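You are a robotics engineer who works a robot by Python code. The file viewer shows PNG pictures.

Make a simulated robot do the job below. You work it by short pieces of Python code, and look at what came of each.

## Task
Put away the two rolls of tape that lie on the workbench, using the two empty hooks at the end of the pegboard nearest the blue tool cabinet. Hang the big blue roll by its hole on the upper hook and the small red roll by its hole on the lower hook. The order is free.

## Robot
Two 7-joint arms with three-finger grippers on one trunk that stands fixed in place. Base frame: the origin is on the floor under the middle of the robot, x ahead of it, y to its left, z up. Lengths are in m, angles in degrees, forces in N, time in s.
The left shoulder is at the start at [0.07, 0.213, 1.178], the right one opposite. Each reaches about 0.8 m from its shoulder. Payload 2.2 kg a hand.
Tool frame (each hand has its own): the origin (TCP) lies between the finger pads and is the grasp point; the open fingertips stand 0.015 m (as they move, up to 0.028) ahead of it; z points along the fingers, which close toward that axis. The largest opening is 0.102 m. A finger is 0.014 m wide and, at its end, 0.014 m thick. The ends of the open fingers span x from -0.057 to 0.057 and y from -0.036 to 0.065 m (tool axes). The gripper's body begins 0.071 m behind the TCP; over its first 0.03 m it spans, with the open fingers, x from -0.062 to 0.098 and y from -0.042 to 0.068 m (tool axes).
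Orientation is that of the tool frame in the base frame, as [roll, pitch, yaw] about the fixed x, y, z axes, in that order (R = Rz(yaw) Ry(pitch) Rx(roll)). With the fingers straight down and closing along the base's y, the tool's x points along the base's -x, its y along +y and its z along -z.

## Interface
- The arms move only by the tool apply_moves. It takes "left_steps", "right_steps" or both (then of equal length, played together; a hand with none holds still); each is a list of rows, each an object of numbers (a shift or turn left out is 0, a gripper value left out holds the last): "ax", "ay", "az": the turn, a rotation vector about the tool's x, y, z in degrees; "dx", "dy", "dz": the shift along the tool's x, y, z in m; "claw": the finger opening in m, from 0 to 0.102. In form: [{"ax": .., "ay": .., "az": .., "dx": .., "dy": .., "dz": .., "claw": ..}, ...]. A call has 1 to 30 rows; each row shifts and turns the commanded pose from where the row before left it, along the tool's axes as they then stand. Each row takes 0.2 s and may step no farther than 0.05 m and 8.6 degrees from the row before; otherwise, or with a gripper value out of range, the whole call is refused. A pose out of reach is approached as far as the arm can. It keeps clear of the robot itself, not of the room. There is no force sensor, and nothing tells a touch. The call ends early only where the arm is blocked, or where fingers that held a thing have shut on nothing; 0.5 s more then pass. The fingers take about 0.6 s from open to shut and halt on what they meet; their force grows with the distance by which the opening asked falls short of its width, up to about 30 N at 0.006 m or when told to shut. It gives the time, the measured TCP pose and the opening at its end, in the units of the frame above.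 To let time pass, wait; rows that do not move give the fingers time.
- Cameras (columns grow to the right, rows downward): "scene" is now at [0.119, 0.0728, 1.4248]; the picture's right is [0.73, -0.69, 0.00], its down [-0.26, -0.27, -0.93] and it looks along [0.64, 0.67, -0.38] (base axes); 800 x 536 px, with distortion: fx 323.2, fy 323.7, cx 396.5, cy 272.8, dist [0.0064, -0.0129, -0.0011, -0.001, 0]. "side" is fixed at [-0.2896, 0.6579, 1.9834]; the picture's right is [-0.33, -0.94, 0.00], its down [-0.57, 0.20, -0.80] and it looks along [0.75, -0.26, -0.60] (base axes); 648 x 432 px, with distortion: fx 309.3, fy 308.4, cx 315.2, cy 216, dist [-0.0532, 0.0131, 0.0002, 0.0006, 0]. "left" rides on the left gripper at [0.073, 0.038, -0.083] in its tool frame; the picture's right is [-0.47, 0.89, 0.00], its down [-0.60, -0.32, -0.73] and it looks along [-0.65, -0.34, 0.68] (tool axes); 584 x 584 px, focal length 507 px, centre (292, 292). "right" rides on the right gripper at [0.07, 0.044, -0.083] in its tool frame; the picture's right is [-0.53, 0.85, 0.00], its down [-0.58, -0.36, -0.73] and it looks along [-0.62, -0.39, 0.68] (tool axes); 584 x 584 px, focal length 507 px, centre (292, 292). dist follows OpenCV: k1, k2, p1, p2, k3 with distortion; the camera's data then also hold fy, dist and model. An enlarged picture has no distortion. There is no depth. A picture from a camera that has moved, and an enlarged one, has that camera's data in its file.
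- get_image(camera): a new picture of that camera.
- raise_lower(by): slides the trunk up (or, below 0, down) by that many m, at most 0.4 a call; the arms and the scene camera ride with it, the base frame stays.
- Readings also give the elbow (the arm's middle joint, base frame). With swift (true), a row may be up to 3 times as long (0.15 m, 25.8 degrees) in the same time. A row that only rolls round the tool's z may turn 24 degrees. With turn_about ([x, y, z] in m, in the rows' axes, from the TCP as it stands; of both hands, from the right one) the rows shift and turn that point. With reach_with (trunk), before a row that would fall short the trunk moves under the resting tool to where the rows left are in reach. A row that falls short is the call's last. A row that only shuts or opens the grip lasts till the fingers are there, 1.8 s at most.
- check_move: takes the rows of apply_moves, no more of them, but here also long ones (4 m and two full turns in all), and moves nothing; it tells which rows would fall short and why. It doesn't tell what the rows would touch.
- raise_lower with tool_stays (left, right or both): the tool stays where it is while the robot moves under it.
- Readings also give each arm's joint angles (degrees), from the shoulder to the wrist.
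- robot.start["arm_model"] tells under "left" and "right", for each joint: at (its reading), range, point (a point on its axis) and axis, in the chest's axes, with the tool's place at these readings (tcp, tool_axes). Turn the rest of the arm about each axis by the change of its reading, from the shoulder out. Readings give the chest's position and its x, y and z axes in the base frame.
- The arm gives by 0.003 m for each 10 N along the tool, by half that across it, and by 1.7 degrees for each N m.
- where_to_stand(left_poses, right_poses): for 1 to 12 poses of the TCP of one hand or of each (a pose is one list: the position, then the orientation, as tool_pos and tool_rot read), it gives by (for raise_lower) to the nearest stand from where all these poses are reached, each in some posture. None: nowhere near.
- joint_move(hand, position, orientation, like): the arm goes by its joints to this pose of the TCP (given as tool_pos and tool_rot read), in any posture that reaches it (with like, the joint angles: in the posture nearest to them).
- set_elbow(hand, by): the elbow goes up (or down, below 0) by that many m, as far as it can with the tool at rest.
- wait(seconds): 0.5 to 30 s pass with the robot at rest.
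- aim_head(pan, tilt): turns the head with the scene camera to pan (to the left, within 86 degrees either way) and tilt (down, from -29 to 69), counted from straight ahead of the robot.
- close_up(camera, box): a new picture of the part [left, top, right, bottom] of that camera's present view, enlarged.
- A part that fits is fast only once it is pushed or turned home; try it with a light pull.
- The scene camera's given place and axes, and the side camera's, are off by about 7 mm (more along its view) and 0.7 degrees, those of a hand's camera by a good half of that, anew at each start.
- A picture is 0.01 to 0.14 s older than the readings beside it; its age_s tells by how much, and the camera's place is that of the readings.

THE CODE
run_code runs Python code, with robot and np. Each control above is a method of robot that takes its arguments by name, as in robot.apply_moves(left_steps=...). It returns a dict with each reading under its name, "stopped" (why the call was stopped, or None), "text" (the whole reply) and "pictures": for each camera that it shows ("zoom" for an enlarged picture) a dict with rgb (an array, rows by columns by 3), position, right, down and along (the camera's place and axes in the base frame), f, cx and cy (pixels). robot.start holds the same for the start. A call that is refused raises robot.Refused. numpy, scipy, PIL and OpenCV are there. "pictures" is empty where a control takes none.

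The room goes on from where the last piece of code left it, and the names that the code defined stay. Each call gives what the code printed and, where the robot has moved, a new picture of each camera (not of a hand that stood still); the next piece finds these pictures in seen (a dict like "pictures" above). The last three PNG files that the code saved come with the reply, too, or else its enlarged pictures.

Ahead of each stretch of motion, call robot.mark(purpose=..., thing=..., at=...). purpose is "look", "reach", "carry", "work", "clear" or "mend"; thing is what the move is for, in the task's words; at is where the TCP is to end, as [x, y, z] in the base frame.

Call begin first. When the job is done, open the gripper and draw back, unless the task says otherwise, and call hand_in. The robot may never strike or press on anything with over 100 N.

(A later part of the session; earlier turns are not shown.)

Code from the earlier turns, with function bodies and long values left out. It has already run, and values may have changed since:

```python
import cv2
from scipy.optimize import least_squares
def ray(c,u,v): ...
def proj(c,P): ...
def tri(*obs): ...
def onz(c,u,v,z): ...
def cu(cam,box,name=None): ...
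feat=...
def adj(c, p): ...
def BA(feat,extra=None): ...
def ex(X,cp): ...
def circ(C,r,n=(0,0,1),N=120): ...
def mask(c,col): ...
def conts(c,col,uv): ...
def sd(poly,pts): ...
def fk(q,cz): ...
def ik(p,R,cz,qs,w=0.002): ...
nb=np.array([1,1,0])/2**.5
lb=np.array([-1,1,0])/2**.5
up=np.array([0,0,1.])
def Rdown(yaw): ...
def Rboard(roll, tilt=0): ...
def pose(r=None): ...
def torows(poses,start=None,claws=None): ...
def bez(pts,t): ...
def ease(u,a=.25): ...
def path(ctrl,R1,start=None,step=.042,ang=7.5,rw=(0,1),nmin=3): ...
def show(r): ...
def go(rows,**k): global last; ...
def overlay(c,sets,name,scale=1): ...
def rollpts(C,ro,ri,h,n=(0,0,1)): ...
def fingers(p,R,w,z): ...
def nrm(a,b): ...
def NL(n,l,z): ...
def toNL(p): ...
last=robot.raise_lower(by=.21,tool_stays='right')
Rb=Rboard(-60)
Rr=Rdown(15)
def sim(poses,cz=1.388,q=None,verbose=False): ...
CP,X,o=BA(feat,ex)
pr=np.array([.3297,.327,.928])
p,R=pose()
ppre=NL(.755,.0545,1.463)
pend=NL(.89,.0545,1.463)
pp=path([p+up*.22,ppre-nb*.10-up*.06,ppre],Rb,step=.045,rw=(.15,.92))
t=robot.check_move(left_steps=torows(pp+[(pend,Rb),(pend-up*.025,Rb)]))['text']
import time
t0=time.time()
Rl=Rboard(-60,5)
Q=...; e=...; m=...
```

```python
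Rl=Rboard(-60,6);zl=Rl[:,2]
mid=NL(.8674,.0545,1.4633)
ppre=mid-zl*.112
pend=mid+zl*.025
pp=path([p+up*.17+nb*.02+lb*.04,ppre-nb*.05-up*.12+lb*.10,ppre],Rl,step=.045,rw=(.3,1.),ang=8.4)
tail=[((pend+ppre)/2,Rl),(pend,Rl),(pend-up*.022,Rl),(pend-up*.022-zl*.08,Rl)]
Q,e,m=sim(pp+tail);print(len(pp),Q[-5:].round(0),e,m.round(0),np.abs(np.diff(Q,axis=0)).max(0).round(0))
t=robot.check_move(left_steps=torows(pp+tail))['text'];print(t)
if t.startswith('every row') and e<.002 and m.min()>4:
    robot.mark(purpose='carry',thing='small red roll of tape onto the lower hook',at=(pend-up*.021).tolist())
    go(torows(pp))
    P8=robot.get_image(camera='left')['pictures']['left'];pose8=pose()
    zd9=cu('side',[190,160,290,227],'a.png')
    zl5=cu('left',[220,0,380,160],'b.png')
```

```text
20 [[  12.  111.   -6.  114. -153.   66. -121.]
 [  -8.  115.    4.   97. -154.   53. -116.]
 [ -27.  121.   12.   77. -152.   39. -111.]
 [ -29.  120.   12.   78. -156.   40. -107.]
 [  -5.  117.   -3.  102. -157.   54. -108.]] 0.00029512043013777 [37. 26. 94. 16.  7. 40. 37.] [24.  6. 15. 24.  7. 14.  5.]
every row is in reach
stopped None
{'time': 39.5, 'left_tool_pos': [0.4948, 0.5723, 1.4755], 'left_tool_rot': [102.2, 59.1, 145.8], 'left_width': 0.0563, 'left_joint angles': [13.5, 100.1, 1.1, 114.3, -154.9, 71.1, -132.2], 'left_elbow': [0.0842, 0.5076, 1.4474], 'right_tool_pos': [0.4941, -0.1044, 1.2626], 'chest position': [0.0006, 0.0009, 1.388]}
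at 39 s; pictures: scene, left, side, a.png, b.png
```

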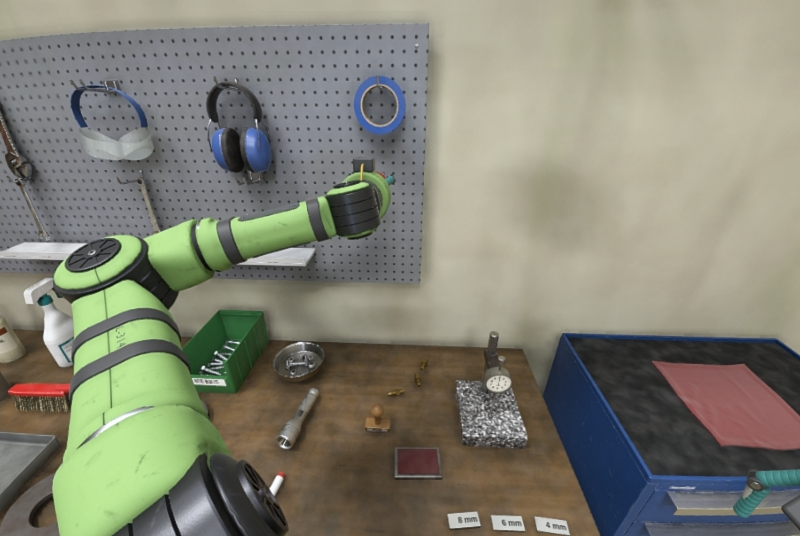

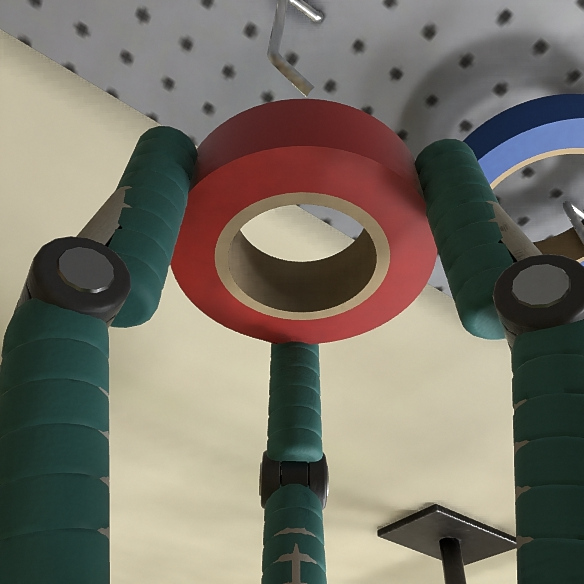

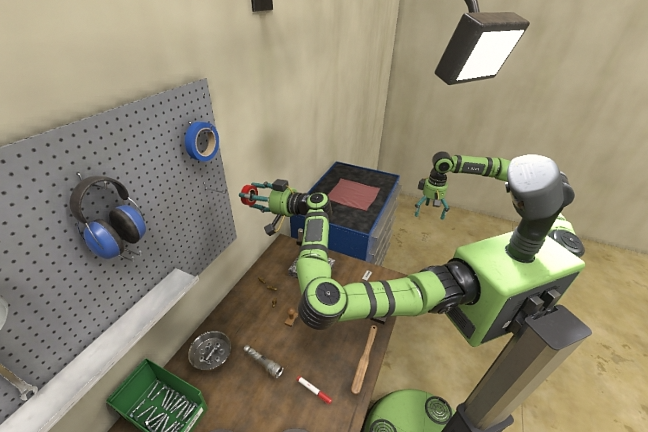

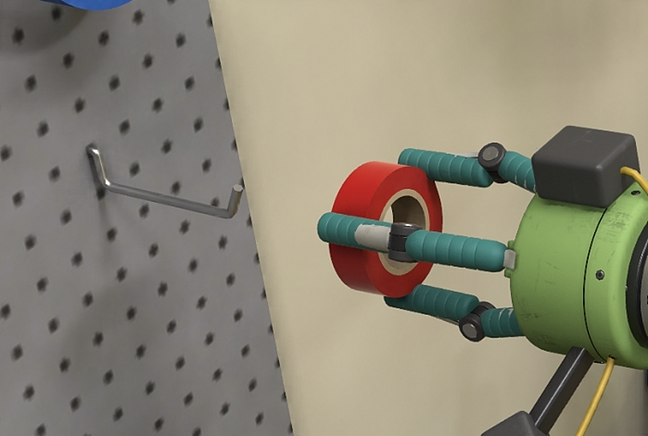

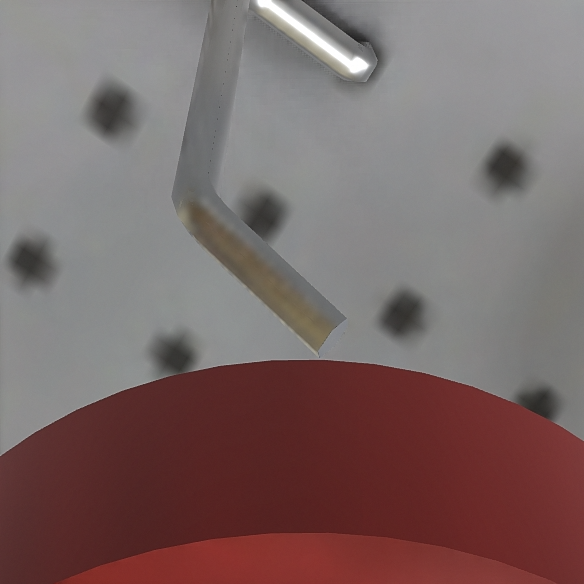

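```python
p,R=pose8
print('pred',proj(adj(zl5,CP['left']),[X['l_tip'],X['l_knee'],X['l_root']]))
c=adj(P8,CP['left'])
o_,i_=conts(P8,'red',(302,256))
def f(x):
    C=p+R@x[:3];n=R@nrm(*x[5:7])
    return np.r_[sd(proj(c,np.r_[circ(C,.0306,n),circ(C+n*x[4],.0306,n)]),o_[::4]),sd(proj(c,circ(C,x[3],n)),i_[::4])]
o=least_squares(f,[0,0,.008,.021,.019,0,0],x_scale=.001,loss='soft_l1');print(o.x,np.median(np.abs(o.fun)))
uvl=proj(c,p+R@o.x[:3])[0];rc=o.x[3]
c=adj(zd9,CP['side'])
sil=[(372,161),(346,181),(334,205),(330,255),(340,280),(356,290),(395,297),(412,166),(433,181),(442,210)]
core=[(408,189),(422,196),(430,218),(393,198),(382,216),(381,262),(397,276),(411,268)]
def f(x):
    C=p+R@x[:3];n=R[:,2]
    return np.r_[sd(proj(c,np.r_[circ(C,.0306,n),circ(C+n*.019,.0306,n)]),np.array(sil,float)),sd(proj(c,circ(C,rc,n)),np.array(core,float)),(x[2]-.008)/.002]
o=least_squares(f,[0,0,.008],x_scale=.001,loss='soft_l1');print(o.x,np.median(np.abs(o.fun)))
uvs=proj(c,p+R@o.x[:3])[0]
feat['held']=[('left',P8,*uvl),('side',zd9,*uvs)]
feat['l_tip']+=[('left',zl5,332,337)];feat['l_knee']+=[('left',zl5,193,206)];feat['l_root']+=[('left',zl5,364,50)]
def ex2(X,cp): return ex(X,cp)+list((R.T@(X['held']-p))[:2]/.001)
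CP,X,o=BA(feat,ex2)
print(o.cost,len(o.fun))
for k in CP: print(k,CP[k][:3],np.degrees(CP[k][3:]))
for k in ('l_tip','l_knee','l_bend','held'):
    d=X[k]-X['held'];print(k,toNL(X[k]),'rel: along,left,up',np.array([d@zl,d@lb,d@np.cross(zl,lb)]))
print('held in tool',R.T@(X['held']-p),toNL(p),toNL(R[:,2]))
```

```text
pred [[349.0721 317.42  ]
 [211.8688 189.6296]
 [373.9526  49.2834]]
[-0.007  -0.0026  0.0121  0.0219  0.0282 -0.0572 -0.009 ] 2.111104782085633
[-0.0012  0.0035  0.0085] 1.2150407456773564
34.34988109102821 221
scene [-0.0049  0.0014 -0.0121] [ 0.0975 -0.1976 -0.1261]
side [-0.0002  0.0004 -0.0033] [-0.0682  0.1979 -0.0915]
left [-0.0017 -0.0031  0.0043] [ 0.18   -0.0727 -0.3804]
l_tip [0.8606 0.0536 1.4712] rel: along,left,up [ 0.0987 -0.0015  0.0065]
l_knee [0.8692 0.0535 1.4533] rel: along,left,up [ 0.1092 -0.0016 -0.0104]
l_bend [0.9496 0.0541 1.4484] rel: along,left,up [ 0.1896 -0.001  -0.0069]
held [0.7617 0.0551 1.4751] rel: along,left,up [0. 0. 0.]
held in tool [-0.0001  0.0004  0.0072] [0.7546 0.0548 1.4755] [ 0.9941  0.005  -0.1085]
at 39 s; pictures: none, as the robot has not moved
```

```python
c=adj(P8,CP['left'])
face=[(303,146),(250,153),(200,182),(360,155),(405,181),(172,268),(200,311),(250,337),(330,342),(380,327),(420,293),(435,258)]
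hole=[(228,256),(245,222),(302,203),(358,222),(377,259),(355,296),(300,312),(248,295)]
far=[(305,98.5),(250,107),(215,129),(360,109),(395,133)]
def f(x):
    C=p+R@x[:3];n=R@nrm(*x[5:7])
    return np.r_[sd(proj(c,circ(C,.0305,n)),np.array(face,float)),sd(proj(c,circ(C,x[3],n)),np.array(hole,float)),sd(proj(c,circ(C+n*x[4],.0305,n)),np.array(far,float))]
o=least_squares(f,[0,0,.008,.017,.019,0,0],x_scale=.001,loss='soft_l1');print(o.x,np.median(np.abs(o.fun)))
uvl=proj(c,p+R@o.x[:3])[0];dist_held=np.linalg.norm(p+R@o.x[:3]-c['position']);print(uvl)
feat['held']=[('left',P8,*uvl),('side',zd9,*uvs)]
def ex2(X,cp): return ex(X,cp)+list((R.T@(X['held']-p))[:2]/.001)+[(np.linalg.norm(X['held']-adj(P8,cp['left'])['position'])-dist_held)/.0015]
CP,X,o=BA(feat,ex2)
print(o.cost,len(o.fun))
for k in CP: print(k,CP[k][:3],np.degrees(CP[k][3:]))
for k in ('l_tip','l_knee','l_bend','held'):
    d=X[k]-X['held'];print(k,toNL(X[k]),'rel: along,left,up',np.array([d@zl,d@lb,d@np.cross(zl,lb)]))
    print('    resid',[(kk,(proj(adj(cc,CP[kk]),X[k])[0]-[u,v]).round(1)) for kk,cc,u,v in feat[k]])
S=rollpts(X['held'],.0305,.017,.019,-R[:,2])+[circ(X['held']+zl*.104,.017,zl),np.array([X['l_tip'],X['l_knee']])]
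overlay(adj(P8,CP['left']),S,'a.png');overlay(adj(zd9,CP['side']),S,'b.png')
```

```text
[ 0.0003  0.0012  0.0066  0.0172  0.0196 -0.0104  0.0029] 0.3681870259603386
[301.8435 263.7535]
34.32988500436174 222
scene [-0.0049  0.0015 -0.0121] [ 0.0995 -0.1959 -0.1249]
side [-0.0002  0.0005 -0.0033] [-0.0625  0.199  -0.0883]
left [-0.0017 -0.003   0.0043] [ 0.1864 -0.0752 -0.3754]
l_tip [0.8605 0.0536 1.4712] rel: along,left,up [ 0.0988 -0.002   0.0063]
    resid [('scene', array([ 2.8, -2.4])), ('side', array([ 7.8, -1.9])), ('scene', array([-0.1,  2. ])), ('left', array([ 0.2, -0.6]))]
l_knee [0.8692 0.0535 1.4533] rel: along,left,up [ 0.1093 -0.0021 -0.0106]
    resid [('scene', array([ 4.3, -6.9])), ('side', array([4.5, 0.1])), ('scene', array([1.4, 4. ])), ('left', array([ 0.3, -0.6]))]
l_bend [0.9496 0.0541 1.4484] rel: along,left,up [ 0.1897 -0.0016 -0.0071]
    resid [('scene', array([0.8, 1. ])), ('side', array([ 0.4, -2.1])), ('scene', array([-2.1,  0.1]))]
held [0.7616 0.0556 1.4753] rel: along,left,up [0. 0. 0.]
    resid [('left', array([-0.1, -0.3])), ('side', array([ 3.7, -0.7]))]
at 39 s; pictures: a.png, b.png
```

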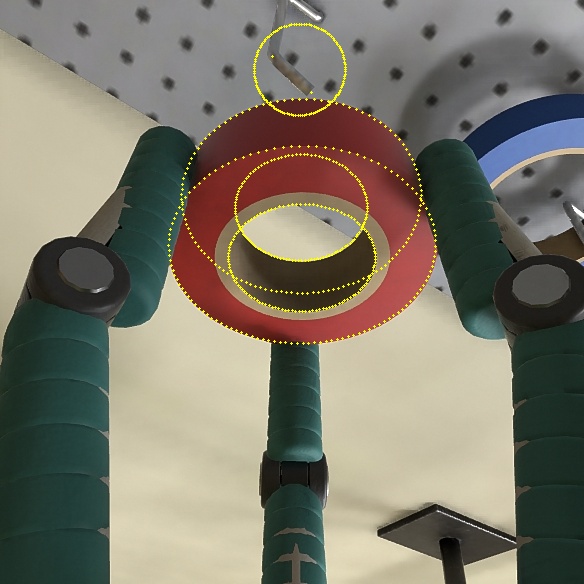

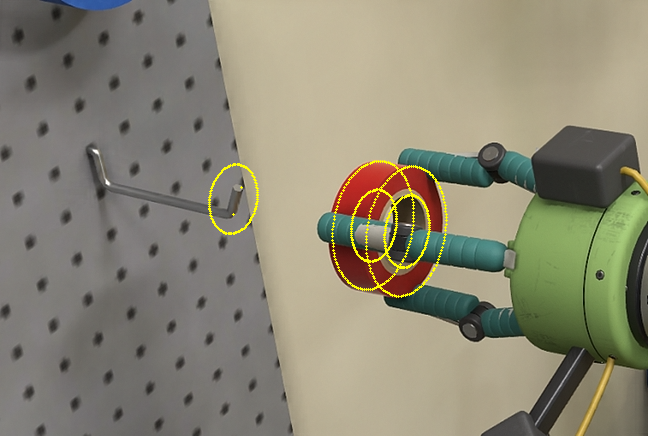

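```python
htool=R.T@(X['held']-p);ul=np.cross(zl,lb)
def rel():
    p_,R_=pose();h=p_+R_@htool
    for k in ('l_tip','l_knee','l_bend'):
        d=X[k]-h;print(k,'along,left,up',np.array([d@zl,d@lb,d@ul]))
    print('held',toNL(h),'axis',toNL(R_[:,2]))
tgt=p+zl*.069-ul*.002-lb*.001
go(torows(path([tgt],Rl,start=(p,Rl),step=.019),start=(p,Rl)));rel()
zd10=cu('side',[195,165,261,209])
p9,R9=pose()
overlay(adj(zd10,CP['side']),rollpts(p9+R9@htool,.0305,.017,.019,-R9[:,2])+[np.array([X['l_tip'],X['l_knee'],X['l_bend']])],'a.png')
```

```text
stopped None
{'time': 40.9, 'left_tool_pos': [0.547, 0.6187, 1.4664], 'left_tool_rot': [102.2, 59.2, 145.8], 'left_width': 0.0563, 'left_joint angles': [-11.1, 109.7, 12.5, 97.2, -154.3, 56.1, -122.4], 'left_elbow': [0.1194, 0.4945, 1.4904], 'right_tool_pos': [0.494, -0.1039, 1.2628], 'chest position': [0.0005, 0.0014, 1.3881]}
l_tip along,left,up [0.0286 0.0021 0.008 ]
l_knee along,left,up [ 0.039   0.002  -0.0089]
l_bend along,left,up [ 0.1195  0.0025 -0.0053]
held [0.8313 0.0515 1.4662] axis [ 0.9941  0.0048 -0.1082]
at 41 s; pictures: scene, left, side, a.png
```

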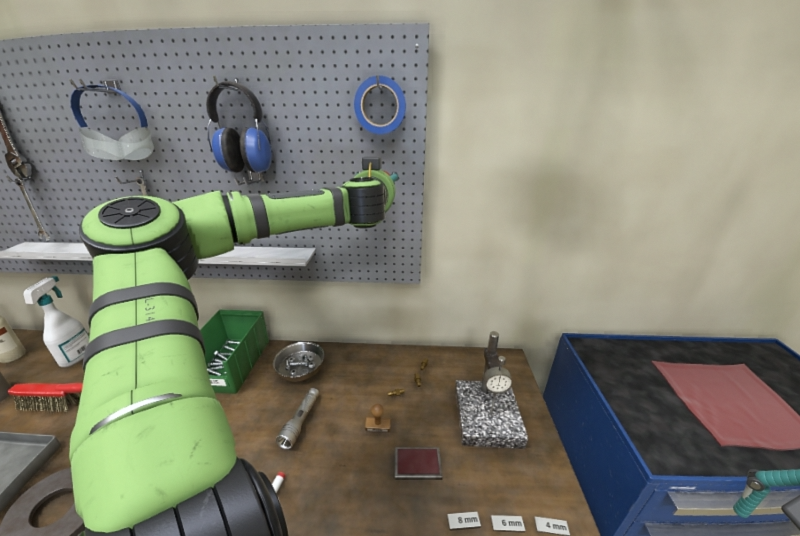

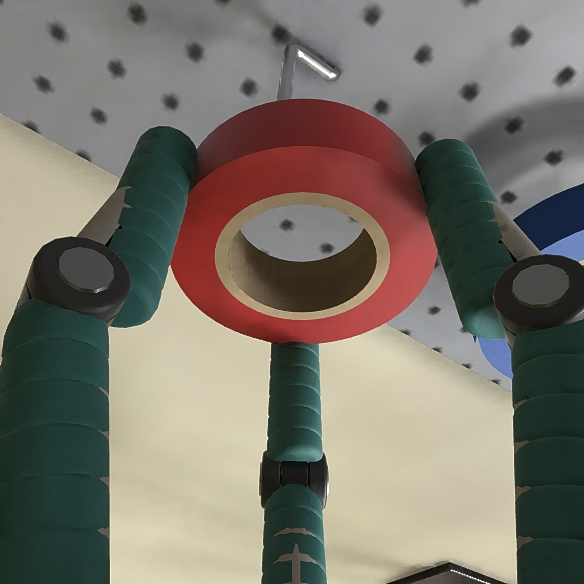

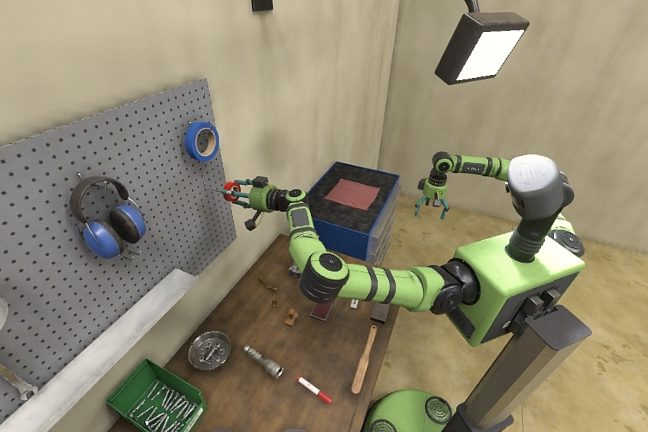

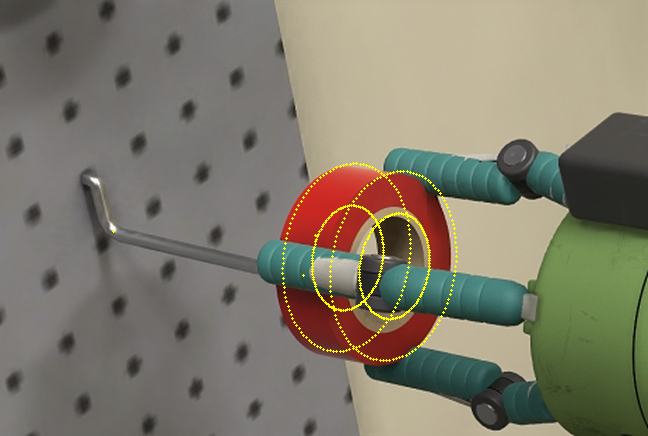

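```python
p,R=pose()
offs=[(.004,0),(.012,0),(.021,0),(.030,0),(.039,0),(.048,0),(.056,-.0005),(.062,-.004),(.064,-.010),(.064,-.016),(.064,-.019)]
pp=[(p+zl*a+up*b+lb*min(.002,a/4),Rl) for a,b in offs]
rows=torows(pp,start=(p,Rl))
t=robot.check_move(left_steps=rows)['text'];print(t)
if t.startswith('every row'):
    go(rows);rel()
    zd11=cu('side',[195,170,261,214],'a.png')
    P10=robot.get_image(camera='left')['pictures']['left']
    print(proj(adj(P10,CP['left']),[X['l_tip'],X['l_knee']]))
```

```text
every row is in reach
stopped None
{'time': 43.7, 'left_tool_pos': [0.5906, 0.667, 1.4402], 'left_tool_rot': [102.4, 59.2, 145.7], 'left_width': 0.0563, 'left_joint angles': [-30.2, 116.3, 17.8, 78.9, -155.6, 42.6, -113.1], 'left_elbow': [0.1664, 0.4788, 1.4956], 'right_tool_pos': [0.494, -0.104, 1.2627], 'chest position': [0.0005, 0.0012, 1.3881]}
l_tip along,left,up [-0.0388 -0.0012  0.0273]
l_knee along,left,up [-0.0283 -0.0013  0.0104]
l_bend along,left,up [ 0.0521 -0.0007  0.014 ]
held [0.8963 0.0548 1.4399] axis [ 0.9939  0.0001 -0.11  ]
[[404.9825 461.5958]
 [334.8349 392.8661]]
at 44 s; pictures: scene, left, side, a.png
```

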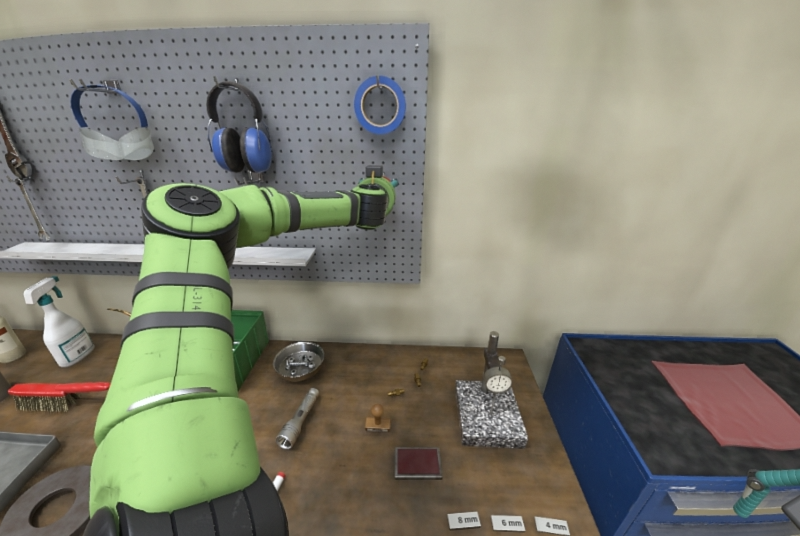

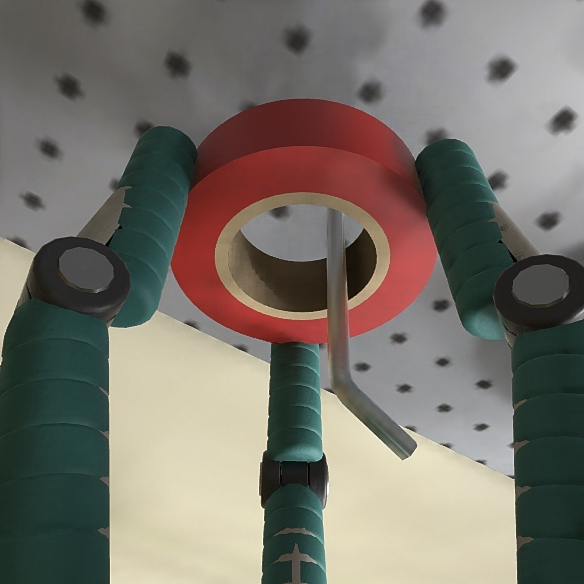

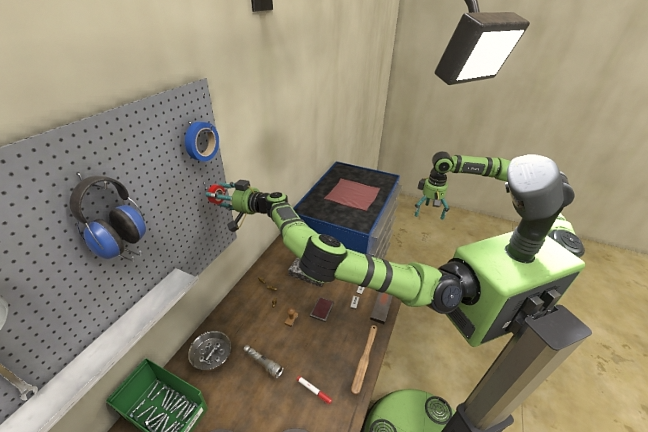

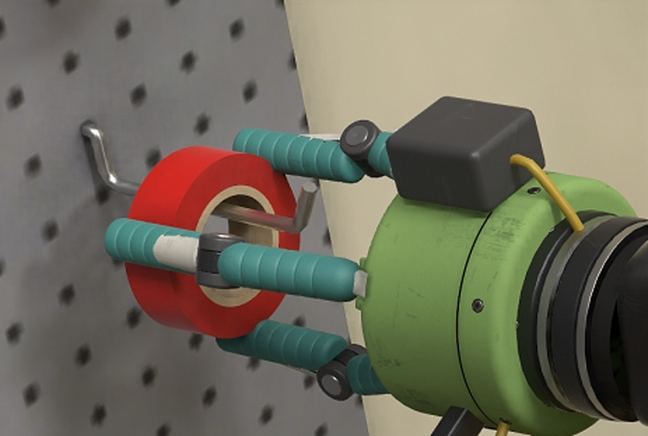

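```python
p,R=pose()
go(torows([(p-up*.002-lb*.0005,R)]));
robot.mark(purpose='clear',thing='small red roll of tape',at=(p-zl*.15).tolist())
go([dict(claw=.09)]);
zd12=cu('side',[195,170,261,214],'a.png')
p,R=pose()
rows=torows(path([p-zl*.08,p-zl*.15+up*.01],R,step=.035))
print(robot.check_move(left_steps=rows)['text'])
```

```text
stopped None
{'time': 44.2, 'left_tool_pos': [0.5883, 0.6665, 1.4382], 'left_tool_rot': [102.1, 59.2, 145.7], 'left_width': 0.0563, 'left_joint angles': [-30.1, 116.1, 17.8, 79.3, -156.0, 42.8, -112.9], 'left_elbow': [0.1599, 0.4801, 1.4964], 'right_tool_pos': [0.494, -0.104, 1.2627], 'chest position': [0.0005, 0.0013, 1.3881]}
stopped None
{'time': 44.7, 'left_tool_pos': [0.5883, 0.6665, 1.4382], 'left_tool_rot': [102.1, 59.2, 145.7], 'left_width': 0.0874, 'left_joint angles': [-30.1, 116.1, 17.8, 79.3, -156.0, 42.8, -112.9], 'left_elbow': [0.1599, 0.4801, 1.4964], 'right_tool_pos': [0.494, -0.104, 1.2627], 'chest position': [0.0005, 0.0012, 1.3881]}
every row is in reach
at 45 s; pictures: scene, left, side, a.png
```

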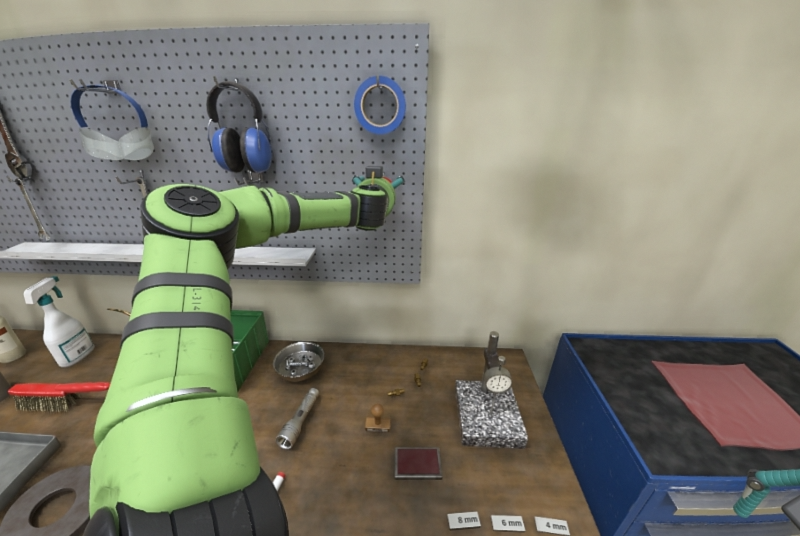

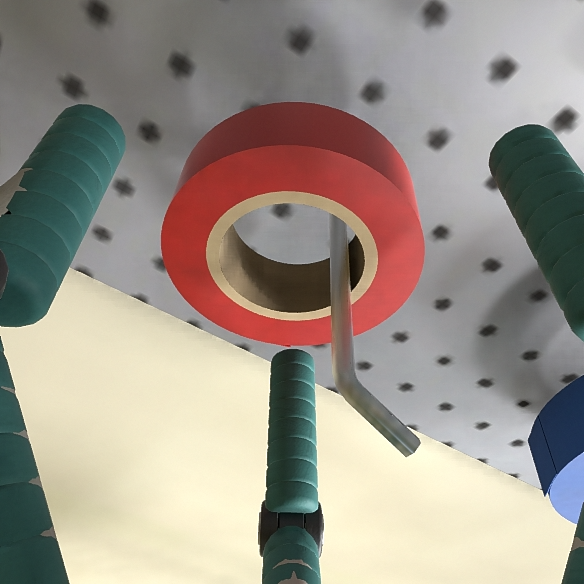

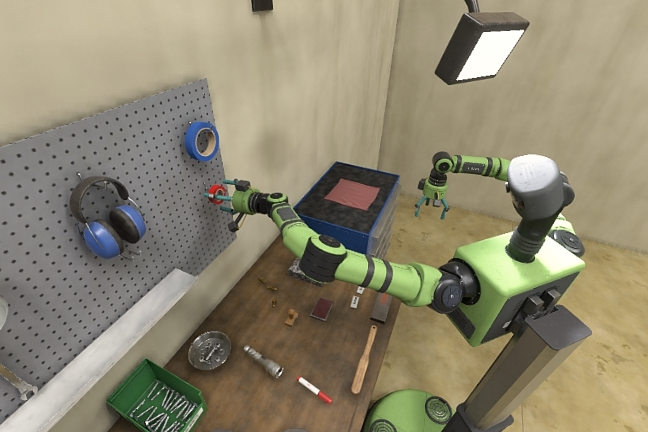

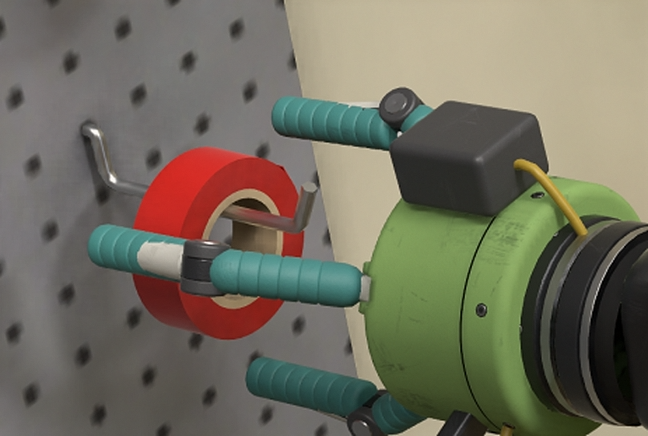

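```python
go(rows);
cu('side',[140,105,300,212],'a.png');cu('side',[180,215,420,420],'b.png');cu('scene',[290,60,470,220],'c.png');
```

```text
stopped None
{'time': 46.6, 'left_tool_pos': [0.4834, 0.5603, 1.4621], 'left_tool_rot': [102.1, 59.2, 145.7], 'left_width': 0.0874, 'left_joint angles': [11.3, 83.5, 13.5, 119.5, -161.5, 80.1, -146.7], 'left_elbow': [0.1025, 0.5124, 1.3701], 'right_tool_pos': [0.494, -0.1042, 1.2627], 'chest position': [0.0005, 0.0011, 1.3883]}
at 47 s; pictures: scene, left, side, a.png, b.png, c.png
```

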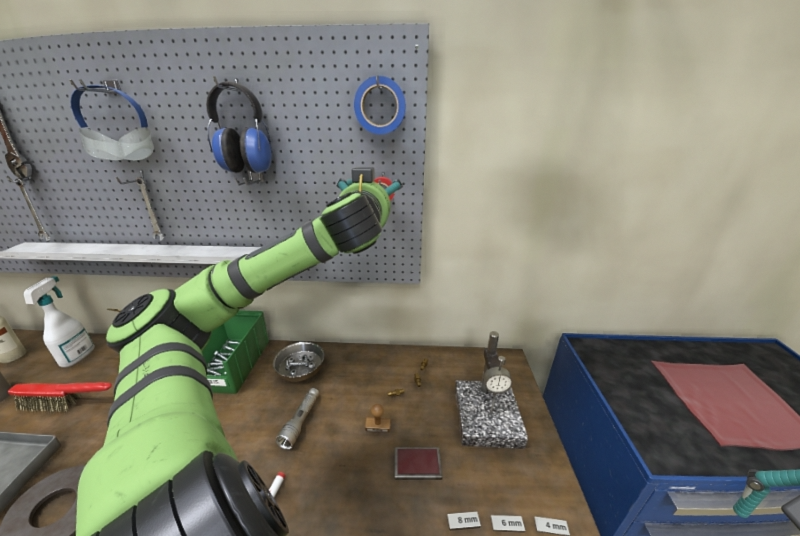

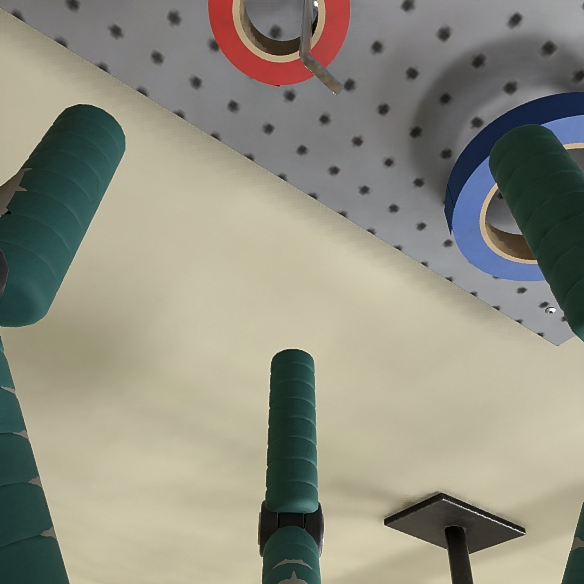

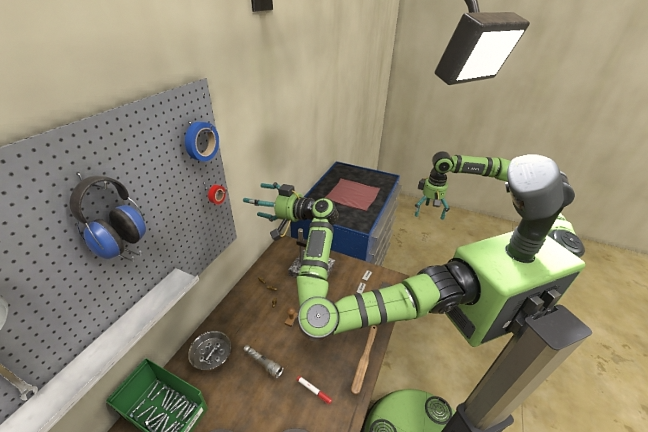

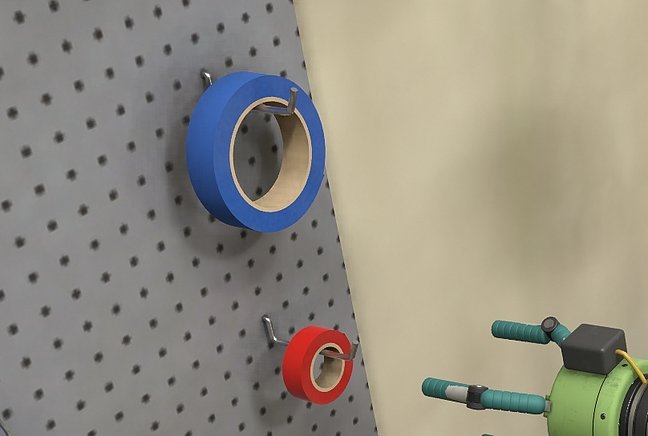

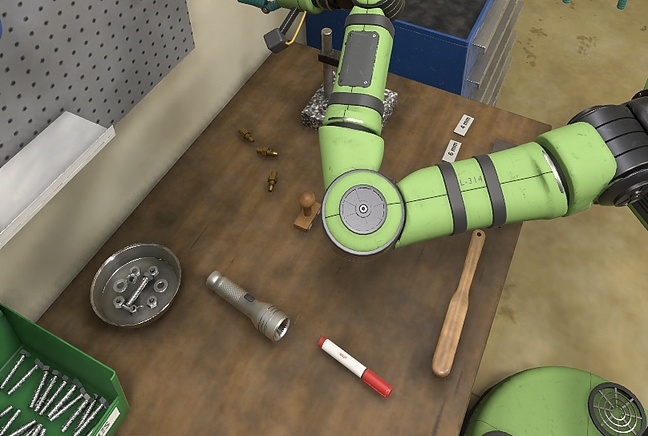

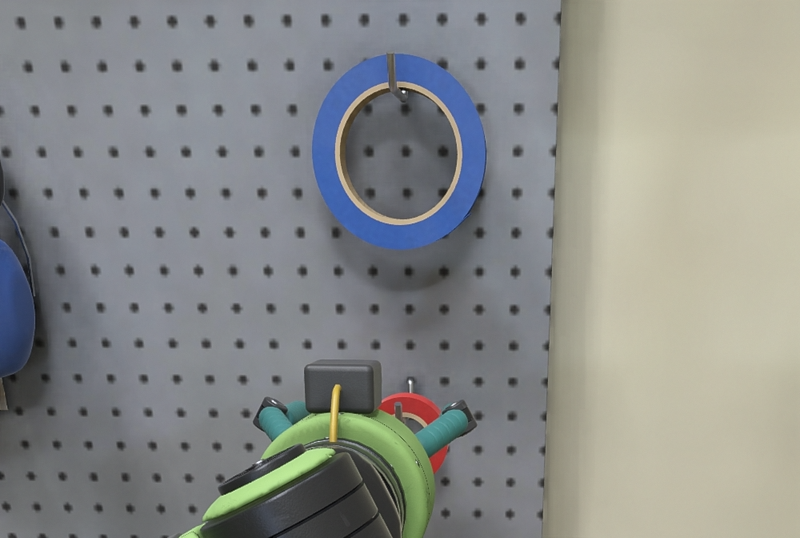

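```python
for i in range(5):
    z=cu('side',[170,115,250,210])
    out=[]
    for col in ('blue','red'):
        n_,lab,st,ce=cv2.connectedComponentsWithStats(mask(z,col));k=1+np.argmax(st[1:,4]);out.append(ce[k].round(1))
    print(out);time.sleep(.3)
```

```text
[array([274.6, 119.8]), array([352.5, 363.1])]
[array([274.6, 119.8]), array([352.5, 363.1])]
[array([274.6, 119.8]), array([352.6, 363.1])]
[array([274.6, 119.8]), array([352.5, 363.1])]
[array([274.6, 119.8]), array([352.5, 363.2])]
at 47 s; pictures: 109_zoom.png, 110_zoom.png, 111_zoom.png
```

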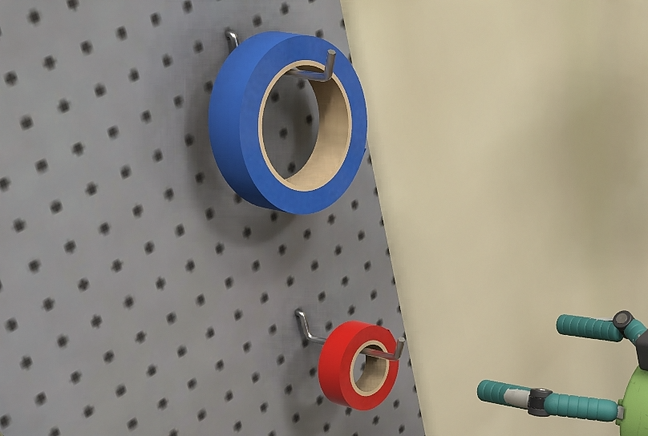

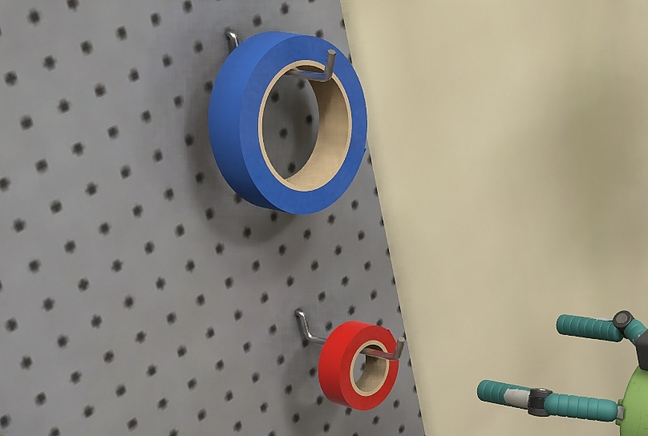

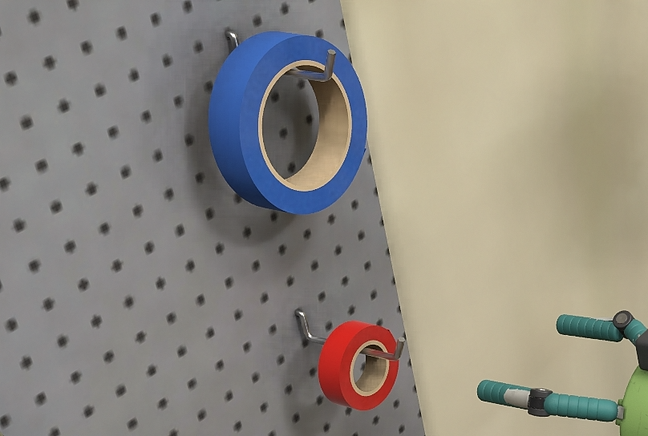

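Request:
hand_in()

```text
Handed in.
```

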